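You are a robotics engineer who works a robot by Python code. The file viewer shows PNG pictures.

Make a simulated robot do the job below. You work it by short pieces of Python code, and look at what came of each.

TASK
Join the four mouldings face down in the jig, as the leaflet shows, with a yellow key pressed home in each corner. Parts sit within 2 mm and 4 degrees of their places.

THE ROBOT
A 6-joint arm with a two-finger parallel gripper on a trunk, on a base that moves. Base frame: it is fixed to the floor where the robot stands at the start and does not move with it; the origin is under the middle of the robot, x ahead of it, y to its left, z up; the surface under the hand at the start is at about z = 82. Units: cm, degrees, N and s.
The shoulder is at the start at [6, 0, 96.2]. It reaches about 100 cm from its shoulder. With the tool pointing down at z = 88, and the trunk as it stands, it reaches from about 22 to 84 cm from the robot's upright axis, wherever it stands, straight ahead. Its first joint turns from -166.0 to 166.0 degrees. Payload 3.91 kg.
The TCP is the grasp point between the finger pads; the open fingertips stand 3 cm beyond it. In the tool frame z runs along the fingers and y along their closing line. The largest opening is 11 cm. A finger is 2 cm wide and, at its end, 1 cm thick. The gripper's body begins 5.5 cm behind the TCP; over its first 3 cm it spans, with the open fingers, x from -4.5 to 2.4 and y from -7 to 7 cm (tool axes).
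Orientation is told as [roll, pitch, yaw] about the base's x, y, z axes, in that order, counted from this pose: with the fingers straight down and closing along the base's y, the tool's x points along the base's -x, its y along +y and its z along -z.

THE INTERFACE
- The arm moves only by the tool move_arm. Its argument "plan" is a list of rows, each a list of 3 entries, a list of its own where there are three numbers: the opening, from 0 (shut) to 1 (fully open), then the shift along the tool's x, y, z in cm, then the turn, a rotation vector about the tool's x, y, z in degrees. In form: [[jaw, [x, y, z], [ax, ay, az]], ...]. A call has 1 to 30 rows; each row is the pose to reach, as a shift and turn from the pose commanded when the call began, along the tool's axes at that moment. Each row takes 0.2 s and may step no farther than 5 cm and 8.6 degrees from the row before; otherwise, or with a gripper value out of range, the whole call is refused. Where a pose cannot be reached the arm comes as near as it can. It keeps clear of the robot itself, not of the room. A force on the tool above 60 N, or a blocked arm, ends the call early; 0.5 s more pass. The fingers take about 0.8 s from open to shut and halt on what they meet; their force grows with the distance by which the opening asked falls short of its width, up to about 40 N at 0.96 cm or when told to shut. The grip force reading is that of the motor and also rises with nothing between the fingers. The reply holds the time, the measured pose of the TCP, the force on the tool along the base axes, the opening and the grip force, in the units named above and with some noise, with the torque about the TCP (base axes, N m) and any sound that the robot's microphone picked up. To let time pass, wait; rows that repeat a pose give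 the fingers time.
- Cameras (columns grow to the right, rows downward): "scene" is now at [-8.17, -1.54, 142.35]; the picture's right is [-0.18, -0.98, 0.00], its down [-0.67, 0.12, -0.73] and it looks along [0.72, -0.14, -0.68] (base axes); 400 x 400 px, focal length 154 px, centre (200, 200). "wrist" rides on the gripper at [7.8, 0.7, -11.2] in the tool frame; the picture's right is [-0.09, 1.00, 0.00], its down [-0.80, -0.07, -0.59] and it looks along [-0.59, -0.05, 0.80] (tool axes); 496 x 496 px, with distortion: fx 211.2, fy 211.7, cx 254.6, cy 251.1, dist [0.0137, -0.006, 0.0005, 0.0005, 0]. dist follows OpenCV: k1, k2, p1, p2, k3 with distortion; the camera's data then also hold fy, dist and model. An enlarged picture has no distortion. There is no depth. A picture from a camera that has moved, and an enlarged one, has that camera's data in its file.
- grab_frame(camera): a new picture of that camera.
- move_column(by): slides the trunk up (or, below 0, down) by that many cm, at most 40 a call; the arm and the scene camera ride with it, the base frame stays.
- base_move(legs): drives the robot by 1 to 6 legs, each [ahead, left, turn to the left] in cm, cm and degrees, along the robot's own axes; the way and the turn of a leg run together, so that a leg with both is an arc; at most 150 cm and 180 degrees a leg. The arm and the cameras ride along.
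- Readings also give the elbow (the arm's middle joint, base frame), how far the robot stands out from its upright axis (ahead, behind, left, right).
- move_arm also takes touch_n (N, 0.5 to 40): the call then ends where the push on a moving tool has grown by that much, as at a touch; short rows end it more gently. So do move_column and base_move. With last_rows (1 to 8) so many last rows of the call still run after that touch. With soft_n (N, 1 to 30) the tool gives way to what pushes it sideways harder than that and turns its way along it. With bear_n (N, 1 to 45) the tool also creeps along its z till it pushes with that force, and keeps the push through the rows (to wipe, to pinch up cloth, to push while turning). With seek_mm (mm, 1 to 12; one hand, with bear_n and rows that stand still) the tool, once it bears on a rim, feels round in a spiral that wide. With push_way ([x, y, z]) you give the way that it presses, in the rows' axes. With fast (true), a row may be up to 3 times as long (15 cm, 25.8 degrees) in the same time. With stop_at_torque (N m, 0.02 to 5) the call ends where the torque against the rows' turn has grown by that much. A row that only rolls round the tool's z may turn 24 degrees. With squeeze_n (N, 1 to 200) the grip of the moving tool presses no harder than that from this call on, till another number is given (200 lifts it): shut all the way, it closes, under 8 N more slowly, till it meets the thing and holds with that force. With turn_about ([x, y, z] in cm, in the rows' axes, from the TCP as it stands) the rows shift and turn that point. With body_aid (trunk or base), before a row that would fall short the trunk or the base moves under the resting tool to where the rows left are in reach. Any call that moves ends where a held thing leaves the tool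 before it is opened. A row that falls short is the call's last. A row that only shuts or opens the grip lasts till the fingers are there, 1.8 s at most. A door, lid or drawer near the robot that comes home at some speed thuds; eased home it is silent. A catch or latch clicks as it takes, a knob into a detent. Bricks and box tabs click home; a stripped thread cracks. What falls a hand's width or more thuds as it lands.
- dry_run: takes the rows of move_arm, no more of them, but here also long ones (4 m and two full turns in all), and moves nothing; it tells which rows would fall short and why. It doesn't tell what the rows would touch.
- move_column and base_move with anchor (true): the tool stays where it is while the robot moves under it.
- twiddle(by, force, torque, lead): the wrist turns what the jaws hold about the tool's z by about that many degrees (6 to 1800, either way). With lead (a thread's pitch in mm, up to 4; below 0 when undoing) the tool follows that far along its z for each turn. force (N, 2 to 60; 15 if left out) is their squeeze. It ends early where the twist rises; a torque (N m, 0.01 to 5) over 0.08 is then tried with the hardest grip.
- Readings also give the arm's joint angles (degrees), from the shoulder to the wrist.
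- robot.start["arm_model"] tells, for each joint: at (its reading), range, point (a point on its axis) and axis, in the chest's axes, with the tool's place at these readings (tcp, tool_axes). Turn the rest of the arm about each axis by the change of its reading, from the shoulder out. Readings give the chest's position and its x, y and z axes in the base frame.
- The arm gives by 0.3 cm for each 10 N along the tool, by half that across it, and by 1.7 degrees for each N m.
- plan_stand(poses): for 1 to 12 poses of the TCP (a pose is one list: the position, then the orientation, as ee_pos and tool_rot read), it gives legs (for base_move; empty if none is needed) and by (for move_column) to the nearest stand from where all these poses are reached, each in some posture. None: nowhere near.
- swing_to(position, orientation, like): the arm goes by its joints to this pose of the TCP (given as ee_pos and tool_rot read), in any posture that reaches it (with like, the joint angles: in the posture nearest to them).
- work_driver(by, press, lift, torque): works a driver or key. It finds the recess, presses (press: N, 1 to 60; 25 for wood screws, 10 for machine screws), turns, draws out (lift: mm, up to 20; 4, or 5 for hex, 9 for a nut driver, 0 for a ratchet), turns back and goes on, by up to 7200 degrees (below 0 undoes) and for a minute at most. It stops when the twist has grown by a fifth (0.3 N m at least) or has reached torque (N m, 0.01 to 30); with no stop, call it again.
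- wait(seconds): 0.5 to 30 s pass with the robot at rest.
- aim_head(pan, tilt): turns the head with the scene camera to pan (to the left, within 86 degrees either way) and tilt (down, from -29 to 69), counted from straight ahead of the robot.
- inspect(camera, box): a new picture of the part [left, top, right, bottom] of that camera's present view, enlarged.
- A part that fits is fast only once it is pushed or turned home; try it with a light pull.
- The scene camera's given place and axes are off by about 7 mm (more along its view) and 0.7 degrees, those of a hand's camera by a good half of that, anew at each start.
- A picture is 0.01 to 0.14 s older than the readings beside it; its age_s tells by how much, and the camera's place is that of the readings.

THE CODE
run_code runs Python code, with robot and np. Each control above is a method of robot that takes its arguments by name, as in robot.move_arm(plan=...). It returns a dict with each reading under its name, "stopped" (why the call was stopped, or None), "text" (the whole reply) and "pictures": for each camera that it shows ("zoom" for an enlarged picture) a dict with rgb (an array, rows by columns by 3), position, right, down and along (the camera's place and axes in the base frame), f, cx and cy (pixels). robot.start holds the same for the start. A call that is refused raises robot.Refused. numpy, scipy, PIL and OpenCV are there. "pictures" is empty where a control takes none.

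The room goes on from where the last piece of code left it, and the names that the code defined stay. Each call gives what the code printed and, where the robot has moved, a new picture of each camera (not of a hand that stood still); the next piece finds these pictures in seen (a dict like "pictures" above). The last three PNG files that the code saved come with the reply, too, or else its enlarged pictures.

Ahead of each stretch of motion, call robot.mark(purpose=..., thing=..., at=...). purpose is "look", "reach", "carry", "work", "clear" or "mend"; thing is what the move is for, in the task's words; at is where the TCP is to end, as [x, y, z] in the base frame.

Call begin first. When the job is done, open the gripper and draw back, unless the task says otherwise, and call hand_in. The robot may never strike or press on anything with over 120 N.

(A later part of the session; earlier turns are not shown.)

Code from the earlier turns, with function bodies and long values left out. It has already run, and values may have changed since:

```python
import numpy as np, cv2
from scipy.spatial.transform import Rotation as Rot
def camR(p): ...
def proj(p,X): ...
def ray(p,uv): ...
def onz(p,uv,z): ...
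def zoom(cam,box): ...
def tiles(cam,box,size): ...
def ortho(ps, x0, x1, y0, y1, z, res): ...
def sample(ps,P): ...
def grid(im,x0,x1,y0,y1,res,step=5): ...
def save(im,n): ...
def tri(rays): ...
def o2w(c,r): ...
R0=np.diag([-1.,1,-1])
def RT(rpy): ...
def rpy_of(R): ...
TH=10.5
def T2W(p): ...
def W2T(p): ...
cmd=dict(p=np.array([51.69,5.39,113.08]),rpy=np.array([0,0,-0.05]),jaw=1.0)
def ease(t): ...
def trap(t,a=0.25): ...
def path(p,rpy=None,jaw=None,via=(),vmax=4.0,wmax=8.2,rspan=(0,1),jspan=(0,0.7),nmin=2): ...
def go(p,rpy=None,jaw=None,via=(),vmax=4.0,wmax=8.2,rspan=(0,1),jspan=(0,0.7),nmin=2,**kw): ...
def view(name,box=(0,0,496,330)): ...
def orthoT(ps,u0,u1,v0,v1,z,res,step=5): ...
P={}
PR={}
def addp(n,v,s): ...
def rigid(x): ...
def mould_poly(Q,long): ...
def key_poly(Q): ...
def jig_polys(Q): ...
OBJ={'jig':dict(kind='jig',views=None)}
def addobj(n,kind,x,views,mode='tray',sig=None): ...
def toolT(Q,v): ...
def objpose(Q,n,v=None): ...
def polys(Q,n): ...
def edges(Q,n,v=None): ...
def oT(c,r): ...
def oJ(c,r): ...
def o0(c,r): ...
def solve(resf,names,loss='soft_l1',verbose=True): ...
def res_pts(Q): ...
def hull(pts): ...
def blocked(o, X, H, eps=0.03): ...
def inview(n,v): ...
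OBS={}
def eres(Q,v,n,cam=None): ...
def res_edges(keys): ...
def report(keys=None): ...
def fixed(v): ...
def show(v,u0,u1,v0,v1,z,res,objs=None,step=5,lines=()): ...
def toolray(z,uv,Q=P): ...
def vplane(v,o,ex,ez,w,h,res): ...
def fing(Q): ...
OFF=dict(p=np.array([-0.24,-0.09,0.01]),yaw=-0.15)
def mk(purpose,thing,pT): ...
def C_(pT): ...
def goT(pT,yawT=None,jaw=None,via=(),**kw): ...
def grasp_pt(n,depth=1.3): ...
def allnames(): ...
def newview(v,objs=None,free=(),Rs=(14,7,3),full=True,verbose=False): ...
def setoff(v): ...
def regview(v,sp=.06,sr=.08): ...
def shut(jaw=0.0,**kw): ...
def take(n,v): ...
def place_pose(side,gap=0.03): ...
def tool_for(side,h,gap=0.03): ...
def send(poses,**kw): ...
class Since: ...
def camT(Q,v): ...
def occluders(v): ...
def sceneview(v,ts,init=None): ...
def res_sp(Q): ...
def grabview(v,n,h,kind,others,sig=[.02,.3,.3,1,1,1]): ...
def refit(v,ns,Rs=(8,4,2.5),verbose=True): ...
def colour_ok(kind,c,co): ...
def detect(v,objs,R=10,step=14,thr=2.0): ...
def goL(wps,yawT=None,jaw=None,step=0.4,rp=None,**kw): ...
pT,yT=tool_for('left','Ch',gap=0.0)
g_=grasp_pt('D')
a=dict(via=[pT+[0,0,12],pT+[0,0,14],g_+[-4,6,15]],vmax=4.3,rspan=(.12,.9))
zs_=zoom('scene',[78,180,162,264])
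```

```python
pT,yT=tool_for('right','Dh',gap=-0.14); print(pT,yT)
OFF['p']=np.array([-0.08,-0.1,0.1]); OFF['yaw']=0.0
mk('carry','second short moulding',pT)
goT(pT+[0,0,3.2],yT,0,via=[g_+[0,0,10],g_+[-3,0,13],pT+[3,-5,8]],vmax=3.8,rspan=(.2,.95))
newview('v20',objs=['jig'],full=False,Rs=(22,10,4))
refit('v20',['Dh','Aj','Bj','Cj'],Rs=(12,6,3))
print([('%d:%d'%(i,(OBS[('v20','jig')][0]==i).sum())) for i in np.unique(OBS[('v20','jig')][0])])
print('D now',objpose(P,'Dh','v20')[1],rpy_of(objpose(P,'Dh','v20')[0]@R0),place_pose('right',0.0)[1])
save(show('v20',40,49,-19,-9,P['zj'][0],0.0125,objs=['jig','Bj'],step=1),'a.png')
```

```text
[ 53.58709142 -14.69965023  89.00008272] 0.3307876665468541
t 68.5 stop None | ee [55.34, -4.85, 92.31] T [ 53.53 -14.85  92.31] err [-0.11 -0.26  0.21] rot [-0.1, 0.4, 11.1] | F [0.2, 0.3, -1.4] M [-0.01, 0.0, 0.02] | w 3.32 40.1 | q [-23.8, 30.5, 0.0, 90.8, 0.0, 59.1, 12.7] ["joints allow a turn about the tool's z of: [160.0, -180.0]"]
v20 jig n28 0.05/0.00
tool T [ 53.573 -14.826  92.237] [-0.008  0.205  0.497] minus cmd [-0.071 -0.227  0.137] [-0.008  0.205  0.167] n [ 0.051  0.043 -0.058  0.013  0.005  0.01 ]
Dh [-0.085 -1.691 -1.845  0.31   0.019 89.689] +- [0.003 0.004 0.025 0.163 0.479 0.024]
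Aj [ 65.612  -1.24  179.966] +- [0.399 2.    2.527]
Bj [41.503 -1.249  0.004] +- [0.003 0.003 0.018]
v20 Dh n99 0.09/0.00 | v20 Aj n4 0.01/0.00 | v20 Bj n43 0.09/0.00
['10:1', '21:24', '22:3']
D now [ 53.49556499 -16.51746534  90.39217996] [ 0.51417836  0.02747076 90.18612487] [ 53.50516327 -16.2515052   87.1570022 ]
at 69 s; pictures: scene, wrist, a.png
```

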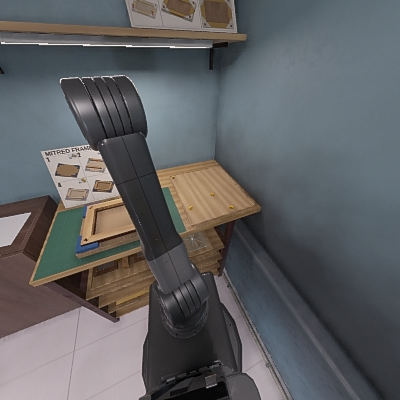

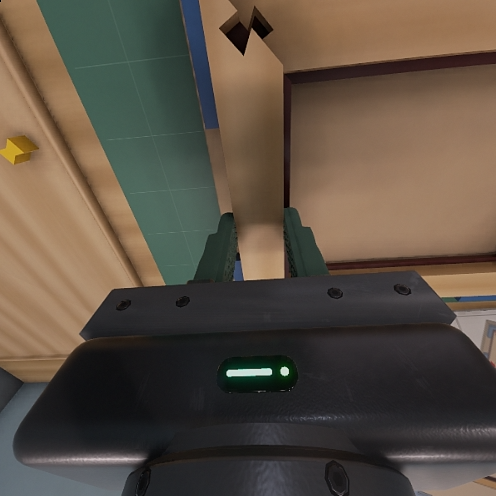

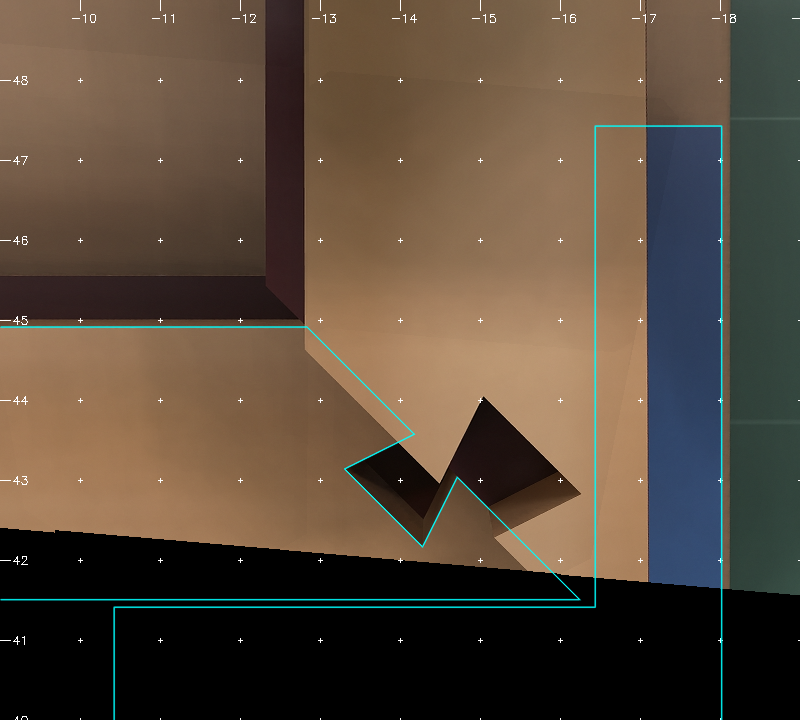

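```python
for k in [('v20','Aj'),('v20','Bj'),('v20','Dh')]: OBS.pop(k,None)
P['Aj'][:]=[65.53,-1.21,180]
OFF['p']=np.array([-0.09,-0.2,0.12]); OFF['yaw']=0.15
pT,yT=tool_for('right','Dh',gap=0.0); pT[0]+=0.0
goL([pT+[0,-.16,2.5],pT+[0,-.14,1.6],pT+[0,0,1.0],pT+[0,.02,-.2]],yT,0,step=.35,rp=[0,-.25],touch_n=7)
newview('v21',objs=['jig'],full=False,Rs=(22,10,4))
refit('v21',['Dh'],Rs=(12,6,3))
print('D now',objpose(P,'Dh','v21')[1],rpy_of(objpose(P,'Dh','v21')[0]@R0),place_pose('right',0.0)[1])
save(show('v21',40,49,-19,-9,P['zj'][0],0.0125,objs=['jig'],step=1),'a.png')
```

```text
t 71.2 stop None | ee [55.36, -4.43, 89.03] T [ 53.63 -14.44  89.03] err [-0.06 -0.1   0.35] rot [0.1, -0.1, 10.6] | F [-0.3, -1.3, 6.6] M [-0.01, 0.07, 0.02] | w 3.32 39.8 | q [-24.2, 33.3, 0.0, 92.9, 0.1, 53.5, 13.5] ["joints allow a turn about the tool's z of: [160.0, -180.0]"]
v21 jig n57 0.04/0.00
tool T [ 53.61  -14.522  88.977] [ 0.071 -0.198  0.039] minus cmd [-0.065 -0.177  0.294] [ 0.071  0.052 -0.127] n [ 0.016 -0.036  0.012 -0.004  0.001  0.013]
Dh [-0.082 -1.691 -1.839  0.334  0.158 89.732] +- [0.003 0.004 0.024 0.16  0.478 0.024]
v21 Dh n99 0.11/0.00
D now [ 53.53572551 -16.21092922  87.13551102] [ 0.13693294  0.08660506 89.77144528] [ 53.50516327 -16.2515052   87.1570022 ]
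at 71 s; pictures: scene, wrist, a.png
```

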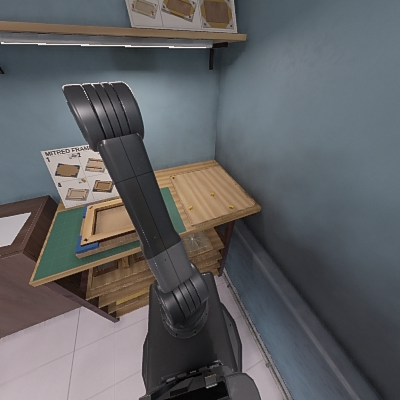

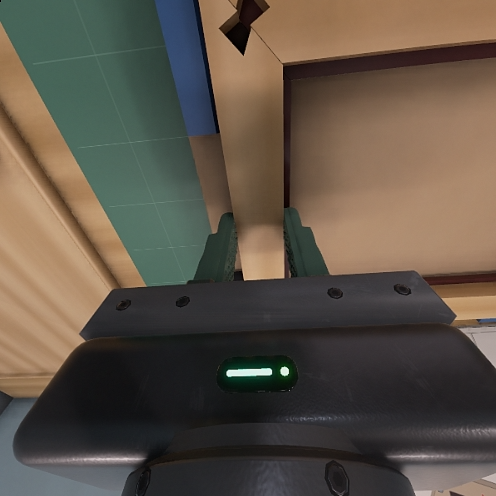

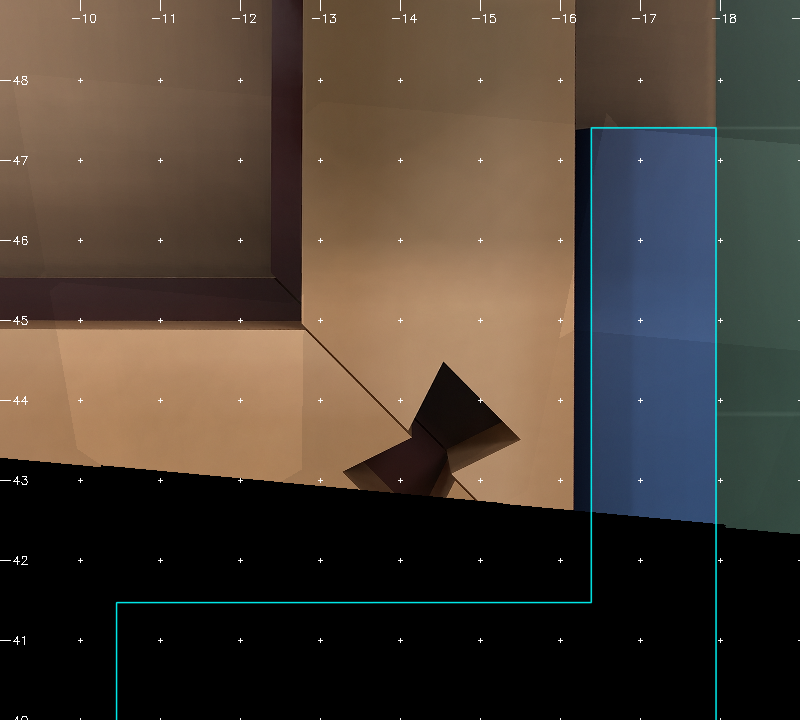

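```python
OBS.pop(('v21','Dh'),None); OBJ['Dh']['views']=Since(19,21); refit('v19',['Dh'],verbose=False)
ims=[]
for v,n in [('v4','k2'),('v11','k2'),('v4','k3')]:
    E=edges(P,n); R,p=camT(P,v); c=E[:,0].mean(0)
    i=max((2,5),key=lambda i:(E[i].mean(0)-c)@(p-c)); a,b=E[i]; e=(b-a)/np.linalg.norm(b-a)
    ims.append(vplane(v,(a+b)/2-e*1+[0,0,.5],e,[0,0,1],2,2.6,0.005))
save(np.clip(np.hstack(ims)*1.4,0,255).astype(np.uint8),'a.png')
save(np.hstack([show(v,52,56,-53,-49,P['zs'][1],0.008,objs=[],step=1) for v in('v4','v10')]),'b.png')
print(P['kd'],P['md'],[ (k,P[k]) for k in('k1','k2','k3','k4')])
```

```text
v19 Dh n99 0.07/0.00
[0.90386227 0.65613361 0.35437916] [29.99663788 23.99733695  3.40871275  2.54473526  0.37953686  0.92283398  0.6885905 ] [('k1', array([ 47.97125651, -35.423167  , -62.69170022])), ('k2', array([ 53.52333956, -51.1035227 ,  33.31449658])), ('k3', array([ 40.2127146 , -55.97308308,  35.65796446])), ('k4', array([ 79.64323911, -34.20735443,   0.8689004 ]))]
at 71 s; pictures: a.png, b.png
```

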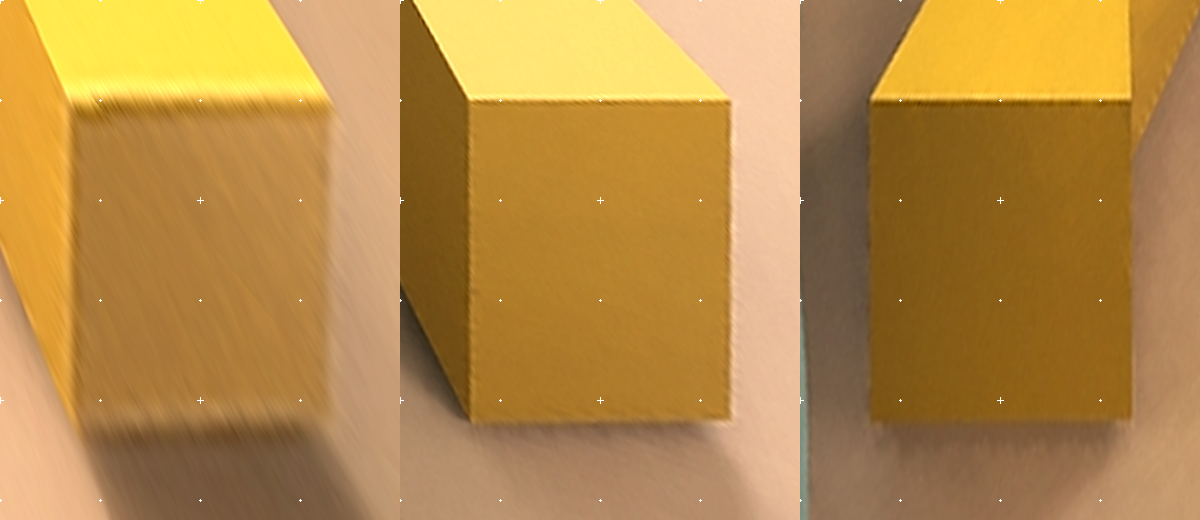

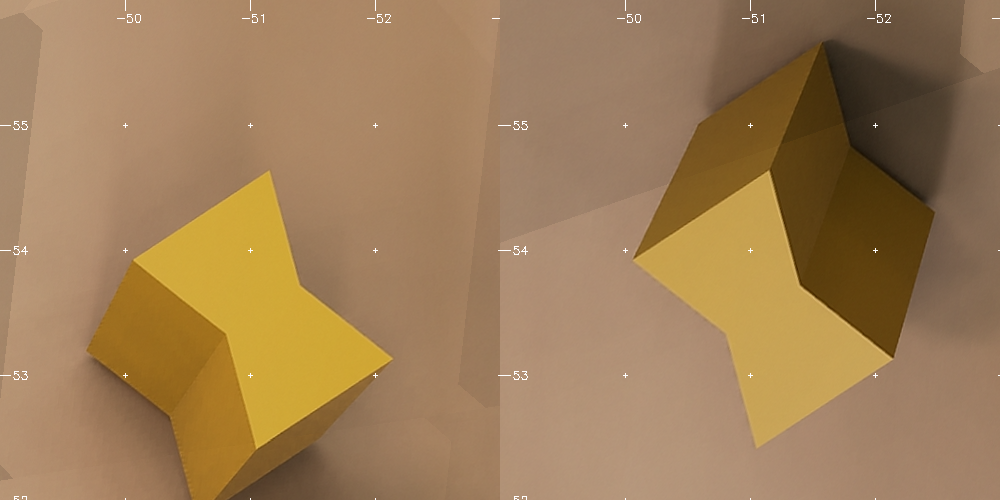

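```python
ims=[]
for z in (83.0,83.6):
    ims.append(np.hstack([show(v,78,84,-56,-52,z,0.016,objs=[],step=1) for v in('v2','v9','v14','v18')]))
save(np.clip(np.vstack(ims)*1.25,0,255).astype(np.uint8),'a.png')
ims=[]
for z in (83.0,83.6):
    ims.append(np.hstack([show(v,45,51,-37,-30,z,0.022,objs=[],step=1) for v in('v1','v2','v9','v20')]))
save(np.clip(np.vstack(ims)*1.25,0,255).astype(np.uint8),'b.png')
```

```text
at 71 s; pictures: a.png, b.png
```

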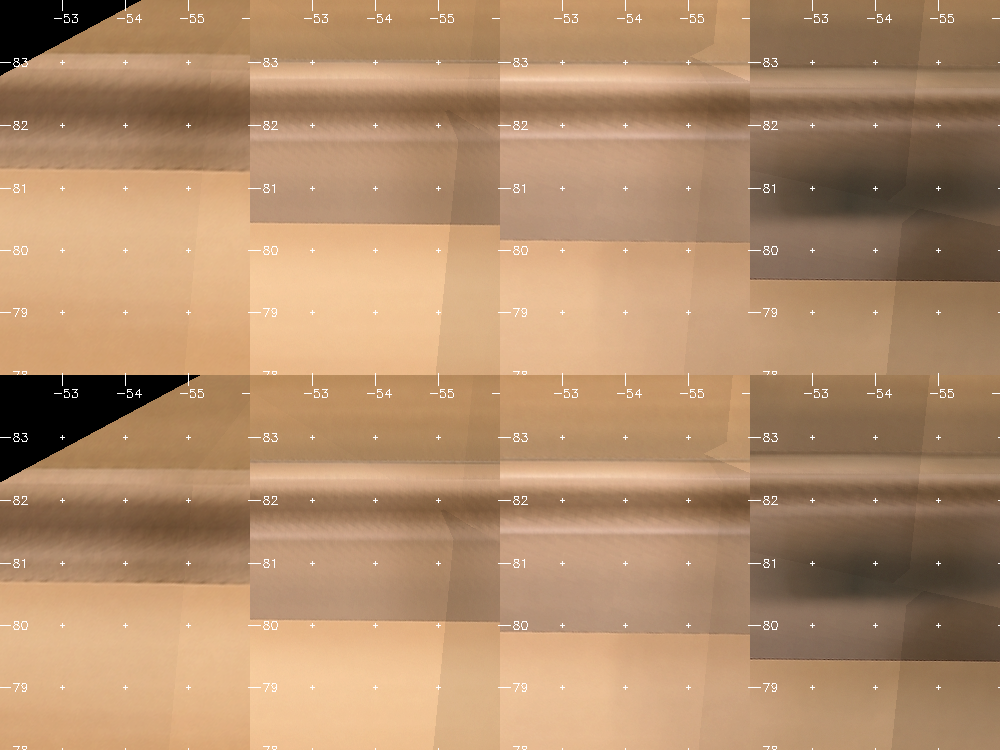

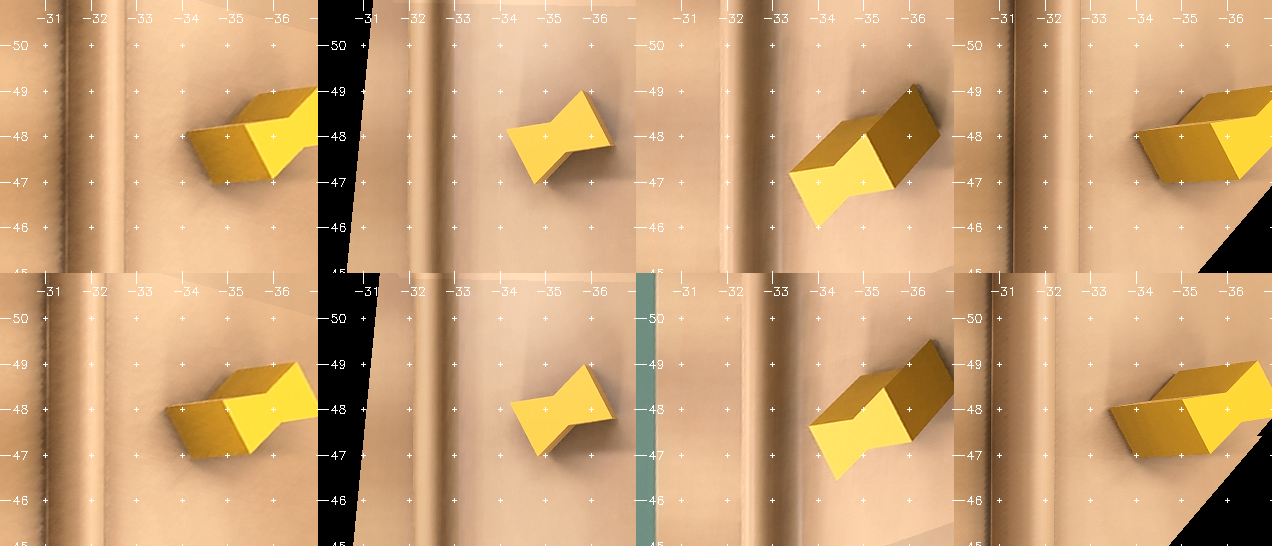

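```python
addobj('Dj','short',[53.53,-16.21,89.8],Since(22),'jig')
mk('clear','second short moulding',pT+[0,0,3])
shut(0.42)
def key_pt(n,depth=0.75): return np.array([P[n][0],P[n][1],P['zs'][1]+3-depth])
g_=key_pt('k1')
OFF['p']=np.array([-0.14,-0.05,0.1]); OFF['yaw']=-0.15
mk('reach','first yellow key',g_)
goT(g_+[0,0,2],P['k1'][2]+90,0.29,via=[pT+[0,0,9],g_+[0,0,11]],vmax=3.2,rspan=(.2,.9),jspan=(.35,.8))
newview('v22',objs=['k1','k2','k3','jig'],full=False); print(g_,P['k1'])
zs_=zoom('scene',[78,180,162,264])
save(cv2.resize(zs_['rgb'],None,fx=2,fy=2,interpolation=cv2.INTER_CUBIC),'a.png')
```

```text
t 72.4 stop None | ee [55.45, -4.52, 88.81] T [ 53.7  -14.55  88.81] err [ 0.03 -0.19  0.13] rot [0.1, 0.0, 10.5] | F [1.2, 0.2, -0.6] M [0.02, -0.01, -0.03] | w 4.61 0.1 | q [-24.1, 33.4, 0.0, 92.8, 0.1, 53.5, 13.4] ['mean force: [-0.57, -0.23, 0.47]', "joints allow a turn about the tool's z of: [160.0, -180.0]"]
t 75.8 stop None | ee [53.67, -26.04, 88.51] T [ 48.03 -35.38  88.51] err [-0.09 -0.    0.05] rot [0.0, 0.0, 37.7] | F [0.0, 0.5, 0.6] M [-0.02, 0.0, 0.0] | w 3.32 0.1 | q [3.1, 31.3, 0.0, 97.4, 0.0, 51.3, -40.9] ["joints allow a turn about the tool's z of: [210.0, -130.0]"]
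v22 k1 n6 0.15/0.00 | v22 k2 n27 0.11/0.00 | v22 jig n19 0.20/0.00
tool T [ 47.975 -35.491  88.576] [-0.002 -0.052 27.11 ] minus cmd [-0.124 -0.116  0.113] [-0.002 -0.052 -0.349] n [-0.059 -0.076  0.022 -0.021 -0.018 -0.057]
[ 47.97125651 -35.423167    86.5637584 ] [ 47.97125651 -35.423167   -62.69170022]
at 76 s; pictures: scene, wrist, a.png
```

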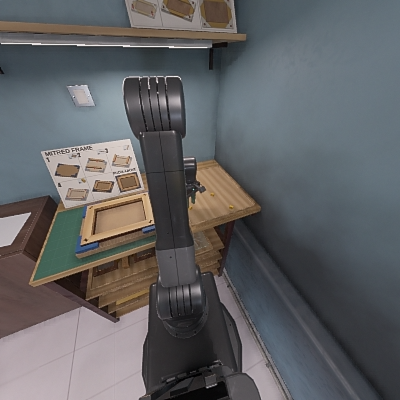

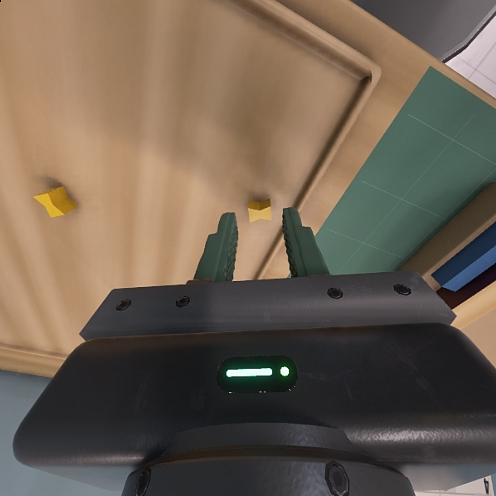

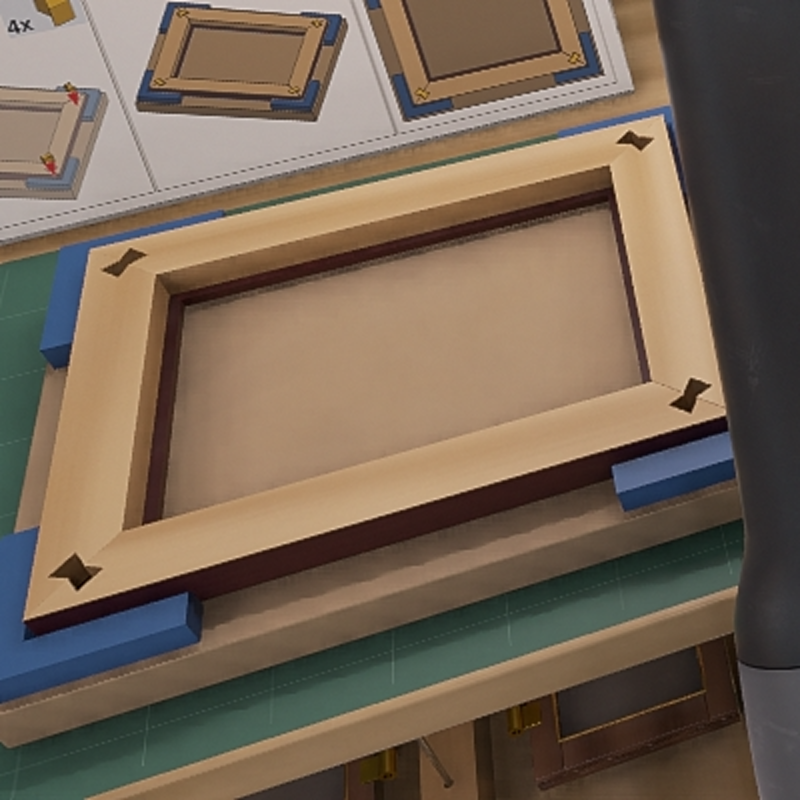

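```python
def colour_ok(kind,c,co):
    r,g_,b=c
    if kind=='jig': return b>r*1.15
    if kind=='key': return b<0.69*g_ and g_>0.66*r and r>g_
    return r>b*1.1 and r>45 and g_>0.6*r
newview('v22',objs=['k1','k2','k3','jig'],full=False)
setoff('v22'); OFF['yaw']=-0.25
goT(g_,P['k1'][2]+90,0.29,vmax=1.0)
shut(0)
OBJ['k1']['views']=Since(0,22)
grabview('v23','k1','k1h','key',['k2','k3','jig'],sig=[.1,.1,.05,2,2,2])
save(zoom('wrist',[218,180,300,262])['rgb'],'a.png')
save(show('v23',46,50,-37.5,-33.5,P['zs'][1],0.008,objs=['k1h'],step=1),'b.png')
```

```text
v22 k1 n24 0.07/0.00 | v22 k2 n27 0.10/0.00 | v22 jig n19 0.21/0.00
tool T [ 47.977 -35.49   88.576] [-0.003 -0.053 27.103] minus cmd [-0.122 -0.115  0.112] [-0.003 -0.053 -0.356] n [-0.057 -0.075  0.022 -0.021 -0.019 -0.064]
t 76.8 stop None | ee [53.5, -26.0, 86.45] T [ 47.87 -35.31  86.45] err [-0.25 -0.03 -0.  ] rot [0.1, 0.0, 38.2] | F [0.3, -0.6, 0.4] M [-0.01, 0.0, 0.0] | w 3.32 0.1 | q [2.9, 33.3, 0.0, 98.6, 0.1, 48.1, -41.3] ["joints allow a turn about the tool's z of: [210.0, -130.0]"]
t 77.6 stop None | ee [53.58, -26.02, 86.59] T [ 47.94 -35.35  86.59] err [-0.17 -0.05  0.14] rot [0.1, 0.1, 38.2] | F [-0.4, 0.7, 0.1] M [-0.01, 0.01, 0.01] | w 1.7 40.0 | q [3.0, 33.4, 0.0, 98.4, 0.1, 48.3, -41.3] ['mean force: [-0.15, 0.28, -0.29]', "joints allow a turn about the tool's z of: [210.0, -130.0]"]
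v23 k2 n31 0.10/0.00 | v23 jig n1 0.00/0.00
tool T [ 48.015 -35.328  86.567] [ 0.079  0.003 27.669] minus cmd [-0.097 -0.014  0.116] [0.079 0.003 0.111] n [-0.008  0.023 -0.014  0.018  0.002 -0.004]
v23 k1h n15 0.05/0.00
[ -0.083  -0.067  -2.253   0.004  -0.079 -90.361] [ -0.121   0.014  -2.259   0.17   -0.506 -89.17 ]
at 78 s; pictures: scene, wrist, a.png, b.png
```

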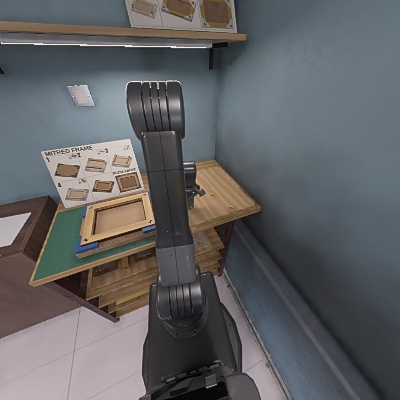

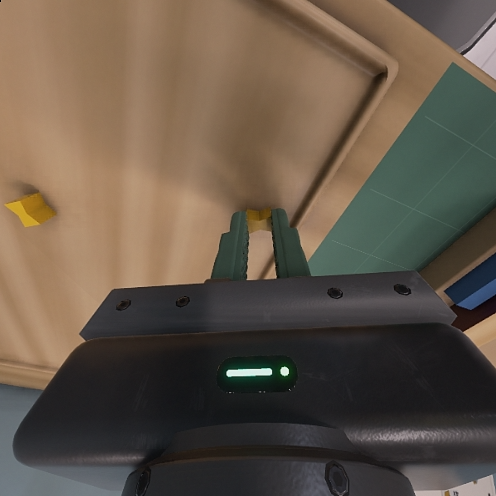

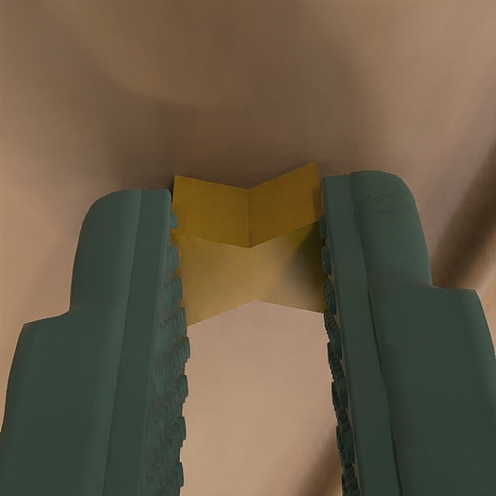

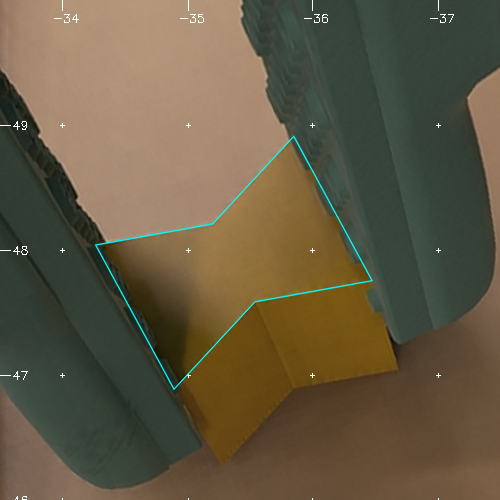

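```python
def keyextra(Q):
    l,b,n=Q['kd']; return np.array([[[-l,-b,-1.605],[0,-n,-1.605]],[[0,-n,-1.605],[l,-b,-1.605]]])
OBJ['k1h'].update(extra=keyextra,skip=(2,5))
refit('v23',['k1h'],Rs=(5,3))
for n in('Aj','Bj','Cj','Dj'): OBJ[n]['skip']=(0,4,6,10,5)
for n in('Aj','Bj','Cj','Dj'): PR[n]=(P[n].copy(),np.array([.2,.2,.2]))
CORN={'nr':(('Bj',1),('Dj',0),45),'nl':(('Bj',0),('Cj',1),-45),'fl':(('Aj',1),('Cj',0),45),'fr':(('Aj',0),('Dj',1),-45)}
def half(n,end):
    R,t=objpose(P,n); pp=mould_poly(P,OBJ[n]['kind']=='long')@R.T+t
    return (pp[1]+pp[4])/2 if end==0 else (pp[7]+pp[10])/2
def slot(c):
    a,b,y=CORN[c]; h1,h2=half(*a),half(*b); Rz=Rot.from_euler('z',y,degrees=True).as_matrix()
    return (h1+h2)/2,y,((h1-h2)@Rz)[:2]
def key_tool(c,h):
    s,y,d=slot(c); Rk,tk=rigid(P[h]); bot=tk+Rk@[0,0,-1.65]
    yaw=y-(P[h][5]+90)*0.7
    return s-Rot.from_euler('z',yaw,degrees=True).apply(bot),yaw   # tool pose with the key's foot at the slot's mouth
for c in CORN: print(c,slot(c))
pT,yT=key_tool('nr','k1h'); print(pT,yT)
OFF['p']=np.array([-0.1,-0.12,0.11]); OFF['yaw']=-0.15
mk('carry','first yellow key',pT)
goT(pT+[0,0,2.4],yT,0,via=[g_+[0,0,9],pT+[0,-2,7]],vmax=3.0,rspan=(.15,.85))
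def slotview(v,c,h,Rs=(12,6,3)):
    newview(v,objs=['jig'],full=False,Rs=(22,10,4))
    print([('%d:%d'%(i,(OBS[(v,'jig')][0]==i).sum())) for i in np.unique(OBS[(v,'jig')][0])])
    ns=[CORN[c][0][0],CORN[c][1][0]]
    refit(v,[h]+ns,Rs=Rs,verbose=False)
    solve(res_edges([(v,n) for n in ns+['jig',h] if (v,n) in OBS]),ns+['n_'+v,h])
    state(v,c,h)
def state(v,c,h):
    s,y,d=slot(c); R,t=objpose(P,h,v); bot=t+R@[0,0,-1.65]
    print('slot',s.round(3),'halves differ (along mitre, across)',d.round(3),'| key foot - slot',(bot-s).round(3),'key rpy',rpy_of(R@R0).round(2))
    ns=[CORN[c][0][0],CORN[c][1][0]]
    save(np.hstack([show(v,s[0]-2.5,s[0]+2.5,s[1]-2.5,s[1]+2.5,P['zj'][0],0.01,objs=o,step=1) for o in([],ns+[h])]),'a.png')
    return bot-s
slotview('v24','nr','k1h')
```

```text
k1h [ -0.117   0.014  -2.265   0.383  -0.323 -89.105] +- [0.024 0.011 0.043 0.272 0.737 0.526]
v23 k1h n23 0.06/0.00
nr (array([ 43.32002004, -14.41137458,  87.15725249]), 45, array([-0.07554663, -0.0273099 ]))
nl (array([43.32600685, 11.96534965, 87.15725249]), -45, array([-0.01339747, -0.05653323]))
fl (array([63.73993468, 11.98475991, 87.15725249]), 45, array([-0.00731823,  0.01908298]))
fr (array([ 63.73304415, -14.42756644,  87.15725249]), -45, array([-0.02982685,  0.022915  ]))
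[ 43.39929396 -14.34041689  91.07206464] 44.37354080236352
t 80.9 stop None | ee [45.26, -6.25, 93.52] T [ 43.36 -14.39  93.52] err [-0.13 -0.18  0.16] rot [0.2, 0.1, 55.0] | F [-0.7, -0.2, 0.8] M [0.03, -0.01, 0.01] | w 1.7 40.0 | q [-28.2, 18.3, 0.0, 106.3, 0.1, 55.6, -27.0] ["joints allow a turn about the tool's z of: [200.0, -140.0]"]
v24 jig n113 0.07/0.00
tool T [ 43.47  -14.305  93.479] [ 0.181  0.044 44.535] minus cmd [-0.037 -0.072  0.117] [0.181 0.044 0.011] n [ 0.043  0.045 -0.048  0.046  0.078  0.068]
['9:1', '10:4', '18:24', '19:6', '20:24', '21:24', '22:6', '23:24']
v24 k1h n19 0.04/0.00 | v24 Bj n30 0.04/0.00 | v24 Dj n30 0.27/0.00
Bj [41.482 -1.204 -0.131] +- [0.01  0.008 0.049]
Dj [ 53.545 -16.212  89.784] +- [0.009 0.008 0.051]
n_v24 [ 0.043  0.046 -0.049  0.043  0.078  0.071] +- [0.006 0.009 0.012 0.072 0.05  0.031]
k1h [ -0.117   0.012  -2.263   0.465  -0.368 -89.215] +- [0.026 0.016 0.048 0.271 0.738 0.591]
slot [ 43.302 -14.39   87.157] halves differ (along mitre, across) [-0.095  0.048] | key foot - slot [0.081 0.021 2.409] key rpy [  0.42  -0.19 -44.68]
at 81 s; pictures: scene, wrist, a.png
```

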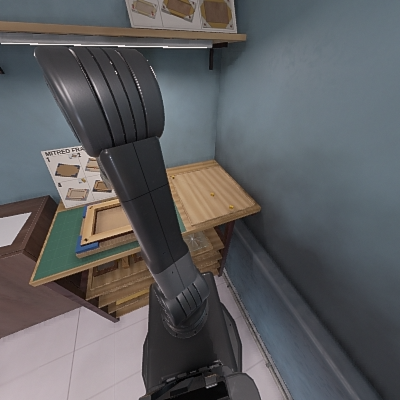

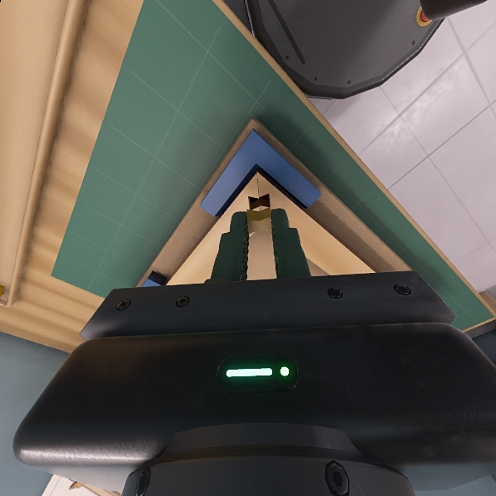

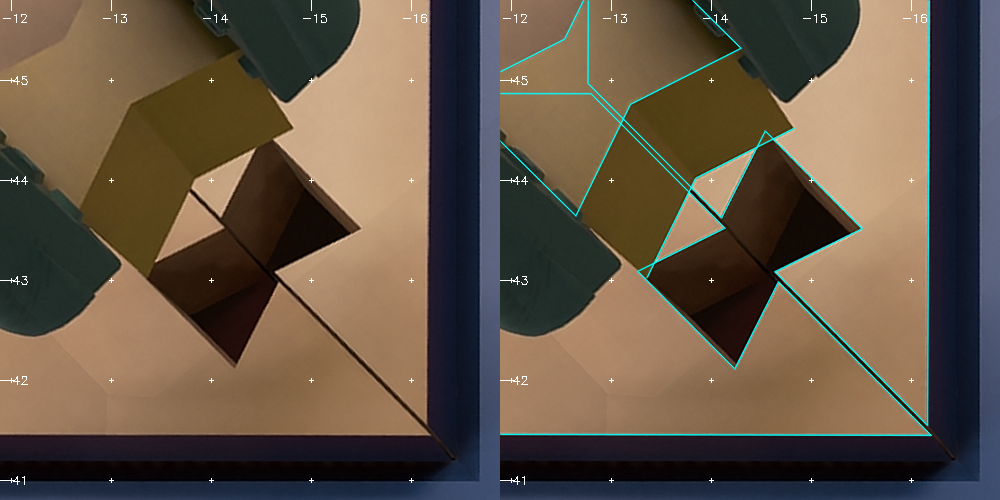

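```python
for n in('Bj','Dj'): print(OBS[('v24',n)][0],eres(P,'v24',n).round(1))
def showrot(v,c,z,half_=1.5,res=0.004,objs=(),yaw=None,ctr=None):
    s,y,d=slot(c); y=y if yaw is None else yaw; s=s if ctr is None else ctr
    Rz=Rot.from_euler('z',y,degrees=True).as_matrix(); n=int(2*half_/res); a=half_-(np.arange(n)+.5)*res
    A,B=np.meshgrid(a,a,indexing='ij'); X=np.stack([A,B,0*A],-1)@Rz.T+[s[0],s[1],z]
    im=sample(fixed(v),T2W(X)); R,p=camT(P,v)
    for i in np.arange(-int(half_*2)/2,half_,.5):
        for j in np.arange(-int(half_*2)/2,half_,.5): cv2.drawMarker(im,(int((half_-i)/res),int((half_-j)/res)),(255,255,255),cv2.MARKER_CROSS,5,1)
    for o in objs:
        E=edges(P,o,v); E=p+(E-p)*((z-p[2])/(E[...,2:]-p[2])); E=(E-[s[0],s[1],z])@Rz
        for a,b in E: cv2.line(im,(int(((half_-a[1])/res-.5)*16),int(((half_-a[0])/res-.5)*16)),(int(((half_-b[1])/res-.5)*16),int(((half_-b[0])/res-.5)*16)),(0,255,255),1,cv2.LINE_AA,4)
    return im
save(showrot('v24','nr',P['zj'][0],objs=['Bj','Dj','k1h']),'a.png')
```

```text
[ 8  8  8  9  9  9 11 11 11 11 11 11 11 11 11 11 11 11 11 11 11 11 11 11 11 11 11 11 11 11] [-0.2 -0.  -0.1 -0.2 -0.2  0.2 -0.1 -0.   0.  -0.  -0.  -0.2 -0.1 -0.1 -0.1 -0.  -0.   0.   0.   0.   0.   0.   0.   0.   0.   0.1  0.1  0.   0.   0. ]
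[ 1  1  1  2  2  2 11 11 11 11 11 11 11 11 11 11 11 11 11 11 11 11 11 11 11 11 11 11 11 11] [-0.3 -0.3 -0.2 -0.4 -0.4 -0.3  0.1  0.2  0.2  0.2  0.2  0.3 -0.  -0.  -0.1 -0.1 -0.2 -0.3 -0.4 -0.1 -0.3 -0.4 -0.4 -0.5 -0.4 -0.2  0.1  0.4  0.3  0.4]
at 81 s; pictures: a.png
```

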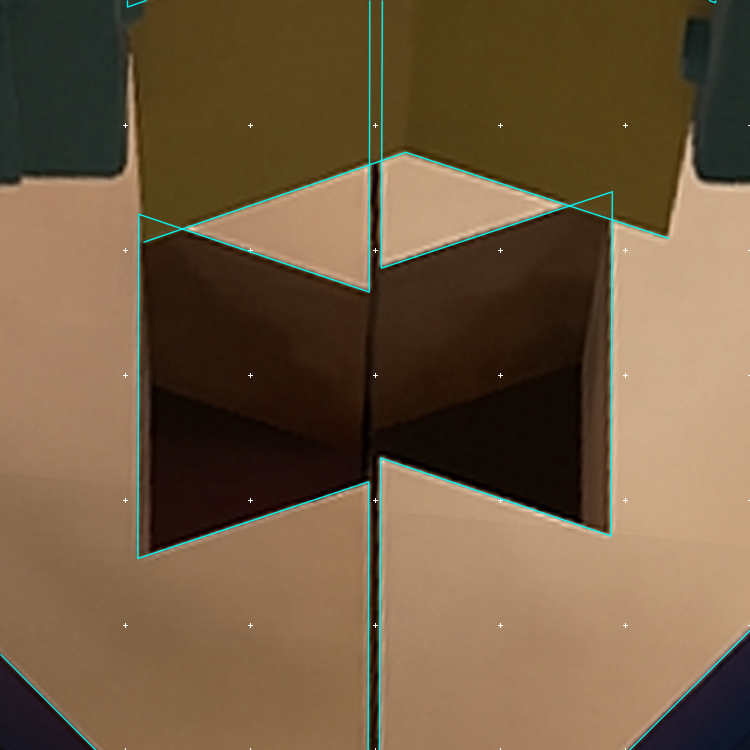

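```python
def drop(v):
    for k in [k for k in OBS if k[0]==v and k[1]!='jig']: OBS.pop(k)
def keycheck(v,c,h,free=False):
    ns=[CORN[c][0][0],CORN[c][1][0]]
    newview(v,objs=['jig'],full=False,Rs=(22,10,4))
    refit(v,[h]+(ns if free else []),Rs=(10,5,3),verbose=False)
    detect(v,ns,R=3); solve(res_edges([(v,n) for n in ns+['jig'] if (v,n) in OBS]),['n_'+v],verbose=False); report([k for k in OBS if k[0]==v]); print(P[h].round(3))
    e=state(v,c,h); save(showrot(v,c,P['zj'][0],res=.005,objs=ns+[h]),'a.png'); return e
setoff('v24'); OFF['p']=(OFF['p']+[-0.1,-0.1,0.11])/2
pT,yT=key_tool('nr','k1h')
goT(pT+[0,0,0.25],yT,0,vmax=0.9)
e=keycheck('v25','nr','k1h')
```

```text
t 82.0 stop None | ee [45.4, -6.31, 91.49] T [ 43.49 -14.48  91.49] err [ 0.07 -0.22  0.28] rot [0.2, 0.1, 55.0] | F [0.3, 0.5, -1.0] M [0.02, 0.0, 0.01] | w 1.7 39.6 | q [-28.1, 20.4, 0.0, 107.9, 0.1, 51.8, -27.1] ["joints allow a turn about the tool's z of: [200.0, -140.0]"]
v25 jig n109 0.05/0.00
tool T [ 43.422 -14.394  91.449] [ 0.161  0.024 44.541] minus cmd [-0.012 -0.152  0.242] [0.161 0.024 0.105] n [-0.058  0.046 -0.021  0.047  0.038  0.048]
v25 k1h n18 0.04/0.00
v25 jig n109 0.05/0.00 | v25 k1h n18 0.04/0.00 | v25 Bj n24 0.08/0.00 | v25 Dj n24 0.26/0.00
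[ -0.118   0.013  -2.263   0.364  -0.351 -89.252]
slot [ 43.302 -14.39   87.157] halves differ (along mitre, across) [-0.095  0.048] | key foot - slot [ 0.032 -0.07   0.379] key rpy [  0.34  -0.18 -44.71]
at 82 s; pictures: scene, wrist, a.png
```

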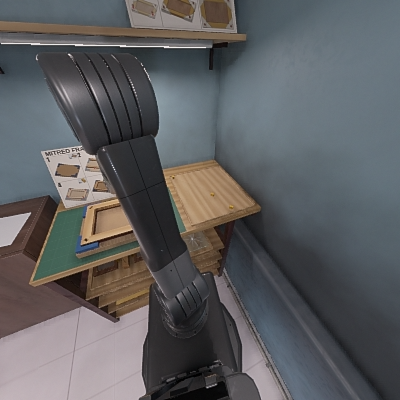

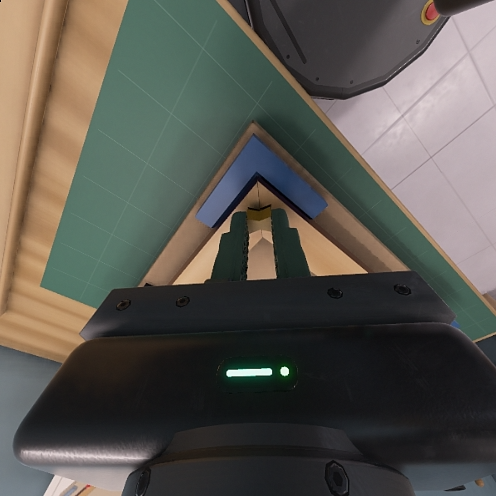

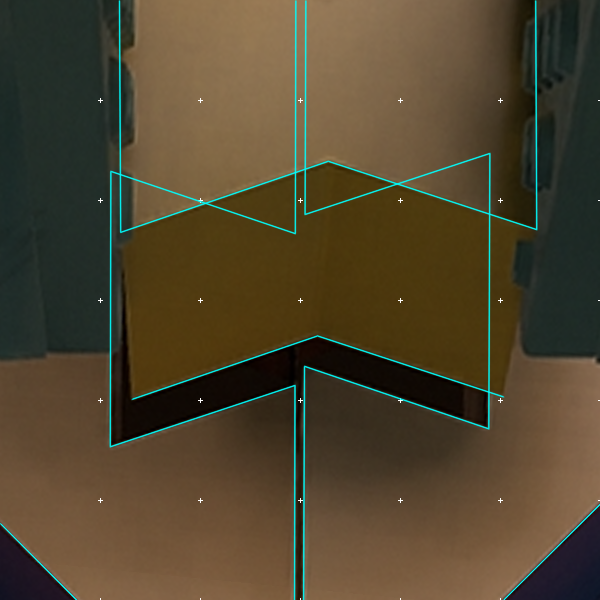

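```python
def rel(ds,step=0.15,jaw=None,dyaw=0,**kw):
    X=np.array([cmd['p']]+[cmd['p']+T2W(d) for d in ds]); out=[]
    for a,b in zip(X[:-1],X[1:]):
        n=max(1,int(np.ceil(np.linalg.norm(b-a)/step))); out+=[a+(b-a)*(i+1)/n for i in range(n)]
    return send([(p,cmd['rpy']+[0,0,dyaw],cmd['jaw'] if jaw is None else jaw) for p in out],**kw)
drop('v25'); setoff('v25')
mk('work','first yellow key',pT+[0,0,-0.75])
r=rel([[-e[0],-e[1],-0.14],[-e[0],-e[1],-e[2]-0.7]],touch_n=12)
e=keycheck('v26','nr','k1h')
```

```text
t 84.3 stop None | ee [45.11, -6.14, 90.29] T [ 43.24 -14.26  90.29] err [-0.18 -0.12  0.16] rot [0.1, 0.1, 55.0] | F [1.4, -0.7, 0.5] M [-0.04, -0.05, -0.01] | w 1.7 40.2 | q [-28.4, 21.6, 0.0, 108.8, 0.1, 49.7, -26.8] ["joints allow a turn about the tool's z of: [200.0, -140.0]"]
v26 jig n110 0.10/0.00
tool T [ 43.311 -14.336  90.291] [ 0.156  0.027 44.512] minus cmd [-0.087 -0.178  0.163] [0.156 0.027 0.076] n [ 0.092 -0.052 -0.037  0.068  0.05   0.028]
v26 k1h n8 0.09/0.00
v26 jig n110 0.13/0.00 | v26 k1h n8 0.09/0.00 | v26 Bj n24 0.39/0.00 | v26 Dj n10 2.27/0.70
[ -0.121  -0.003  -2.26   -0.143  -0.378 -89.823]
slot [ 43.302 -14.39   87.157] halves differ (along mitre, across) [-0.095  0.048] | key foot - slot [-0.079 -0.037 -0.772] key rpy [ -0.15  -0.2  -45.32]
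at 84 s; pictures: scene, wrist, a.png
```

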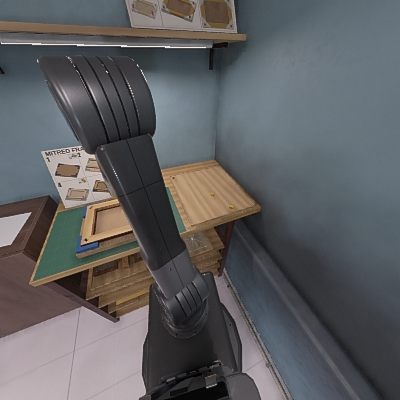

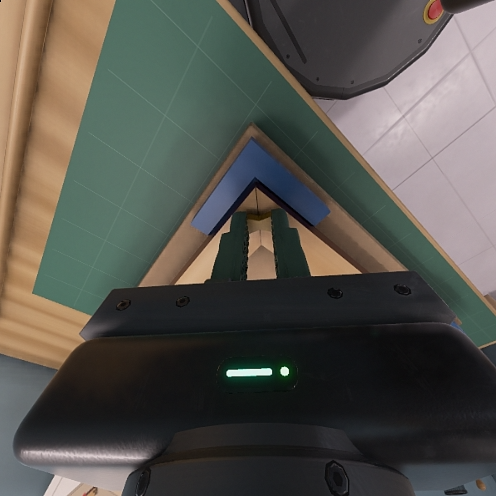

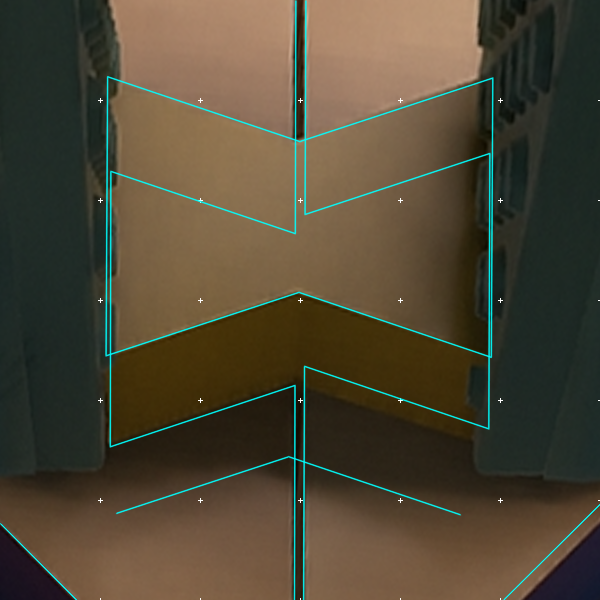

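```python
drop('v26'); OBJ['k1h']['views']=Since(23,26)
shut(0.23)
view('v27'); newview('v27',objs=['jig'],full=False,Rs=(22,10,4))
save(showrot('v27','nr',P['zj'][0],half_=2,res=.006,objs=[]),'a.png')
```

```text
t 85.0 stop None | ee [45.34, -6.28, 90.27] T [ 43.44 -14.44  90.27] err [ 0.05 -0.26  0.14] rot [0.1, 0.1, 55.0] | F [-0.1, 0.3, -0.4] M [-0.03, -0.04, -0.01] | w 2.58 0.1 | q [-28.3, 21.7, 0.0, 108.8, 0.0, 49.6, -26.9] ['mean force: [0.39, -0.28, 0.36]', "joints allow a turn about the tool's z of: [200.0, -140.0]"]
v27 jig n99 0.07/0.00
tool T [ 43.303 -14.379  90.238] [ 0.116  0.04  44.513] minus cmd [-0.086 -0.222  0.11 ] [0.116 0.04  0.077] n [-0.019  0.025 -0.057  0.04   0.027  0.03 ]
at 85 s; pictures: scene, wrist, a.png
```

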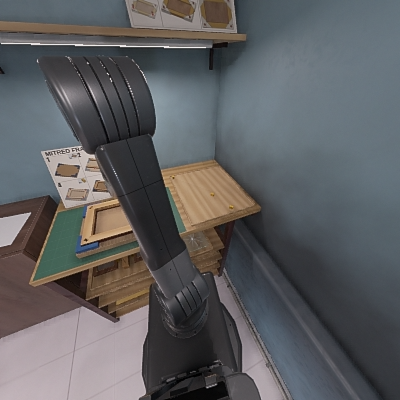

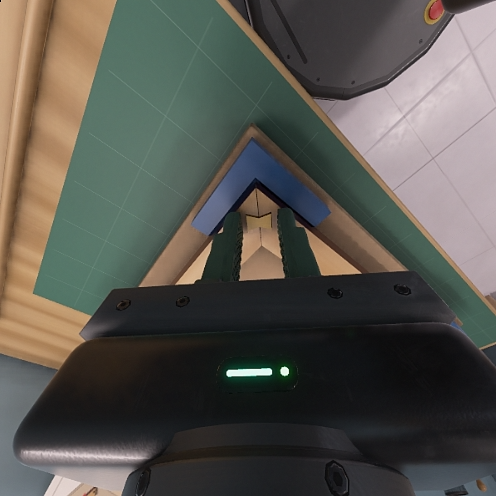

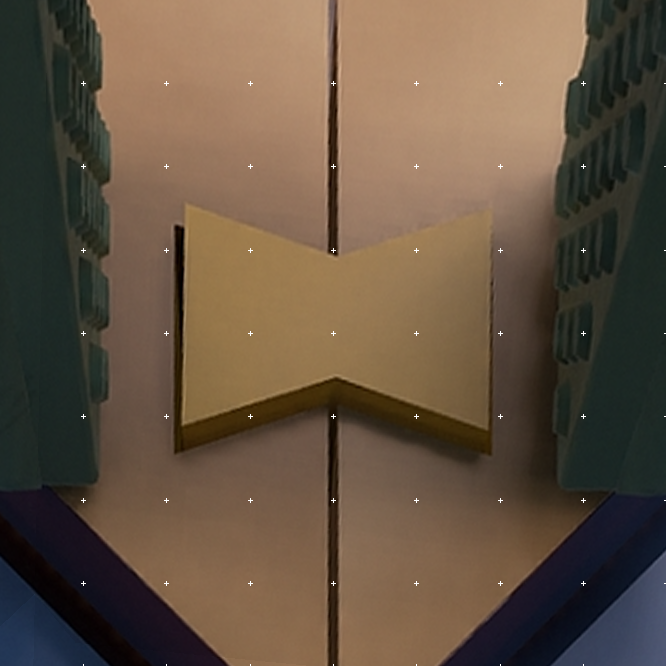

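```python
s,_,_=slot('nr')
mk('work','first yellow key',s+[0,0,3])
p=cmd['p'].copy(); a=cmd['rpy'].copy()
send([(p+[0,0,.35],a,.23),(p+[0,0,.7],a,.23),(p+[0,0,.7],a,0)])
r=rel([[0,0,-1.9]],step=0.15,touch_n=30)
print(r['text'])
view('v28'); newview('v28',objs=['jig'],full=False,Rs=(22,10,4))
save(showrot('v28','nr',P['zj'][0],half_=3,res=.01,objs=[]),'a.png')
```

```text
t 86.4 stop None | ee [45.18, -6.24, 90.95] T [ 43.29 -14.37  90.95] err [-0.11 -0.22  0.12] rot [0.1, 0.1, 55.0] | F [0.3, -0.9, 0.0] M [-0.01, -0.01, 0.01] | w 0.0 30.7 | q [-28.3, 21.0, 0.0, 108.3, 0.0, 50.8, -26.8] ["joints allow a turn about the tool's z of: [200.0, -140.0]"]
t 89.8 stop stopped in row 13: the force on the tool changed by as much as was asked; the commanded pose now lies on the row's line, as far along as the tool got | ee [45.15, -6.17, 90.27] T [ 43.27 -14.29  90.27] err [-0.14 -0.15  1.34] rot [-0.2, -0.1, 55.1] | F [-0.1, 0.1, 3.8] M [-0.02, 0.02, 0.02] | w 0.0 31.2 | q [-28.6, 21.6, 0.0, 108.9, -0.2, 49.4, -26.5] ["joints allow a turn about the tool's z of: [200.0, -140.0]", 'heard: snap', "stopped in row 13: the force on the tool changed by as much as was asked; the commanded pose now lies on the row's line, as far along as the tool got"]
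clock: 89.8
ee_pos: [45.15, -6.17, 90.27]
tool_rot: [-0.2, -0.1, 55.1]
contact_force: [-0.1, 0.1, 3.8]
torque: [-0.02, 0.02, 0.02]
gripper_width: 0.0
finger_force: 31.2
joint angles: [-28.6, 21.6, 0.0, 108.9, -0.2, 49.4, -26.5]
elbow: [20.81, -11.79, 137.97]
joints allow a turn about the tool's z of: [200.0, -140.0]
trunk travel left (down, up): [-37.7, 16.3]
robot x, y, heading: [5.03, -16.78, 0.0]
stands out: [46.2, 28.0, 28.0, 28.0]
chest position: [4.98, -17.23, 96.08]
chest axes: [[1.0, -0.0019, -0.0004], [0.0019, 1.0, -0.0004], [0.0004, 0.0004, 1.0]]
head pan, tilt: [-10.6, 42.9]
heard: snap
stopped in row 13: the force on the tool changed by as much as was asked; the commanded pose now lies on the row's line, as far along as the tool got
v28 jig n110 0.08/0.00
tool T [ 43.369 -14.242  90.299] [-0.117 -0.1   44.592] minus cmd [-0.047 -0.075  0.271] [-0.117 -0.1    0.156] n [ 0.08   0.023 -0.013  0.002 -0.034  0.029]
at 90 s; pictures: scene, wrist, a.png
```

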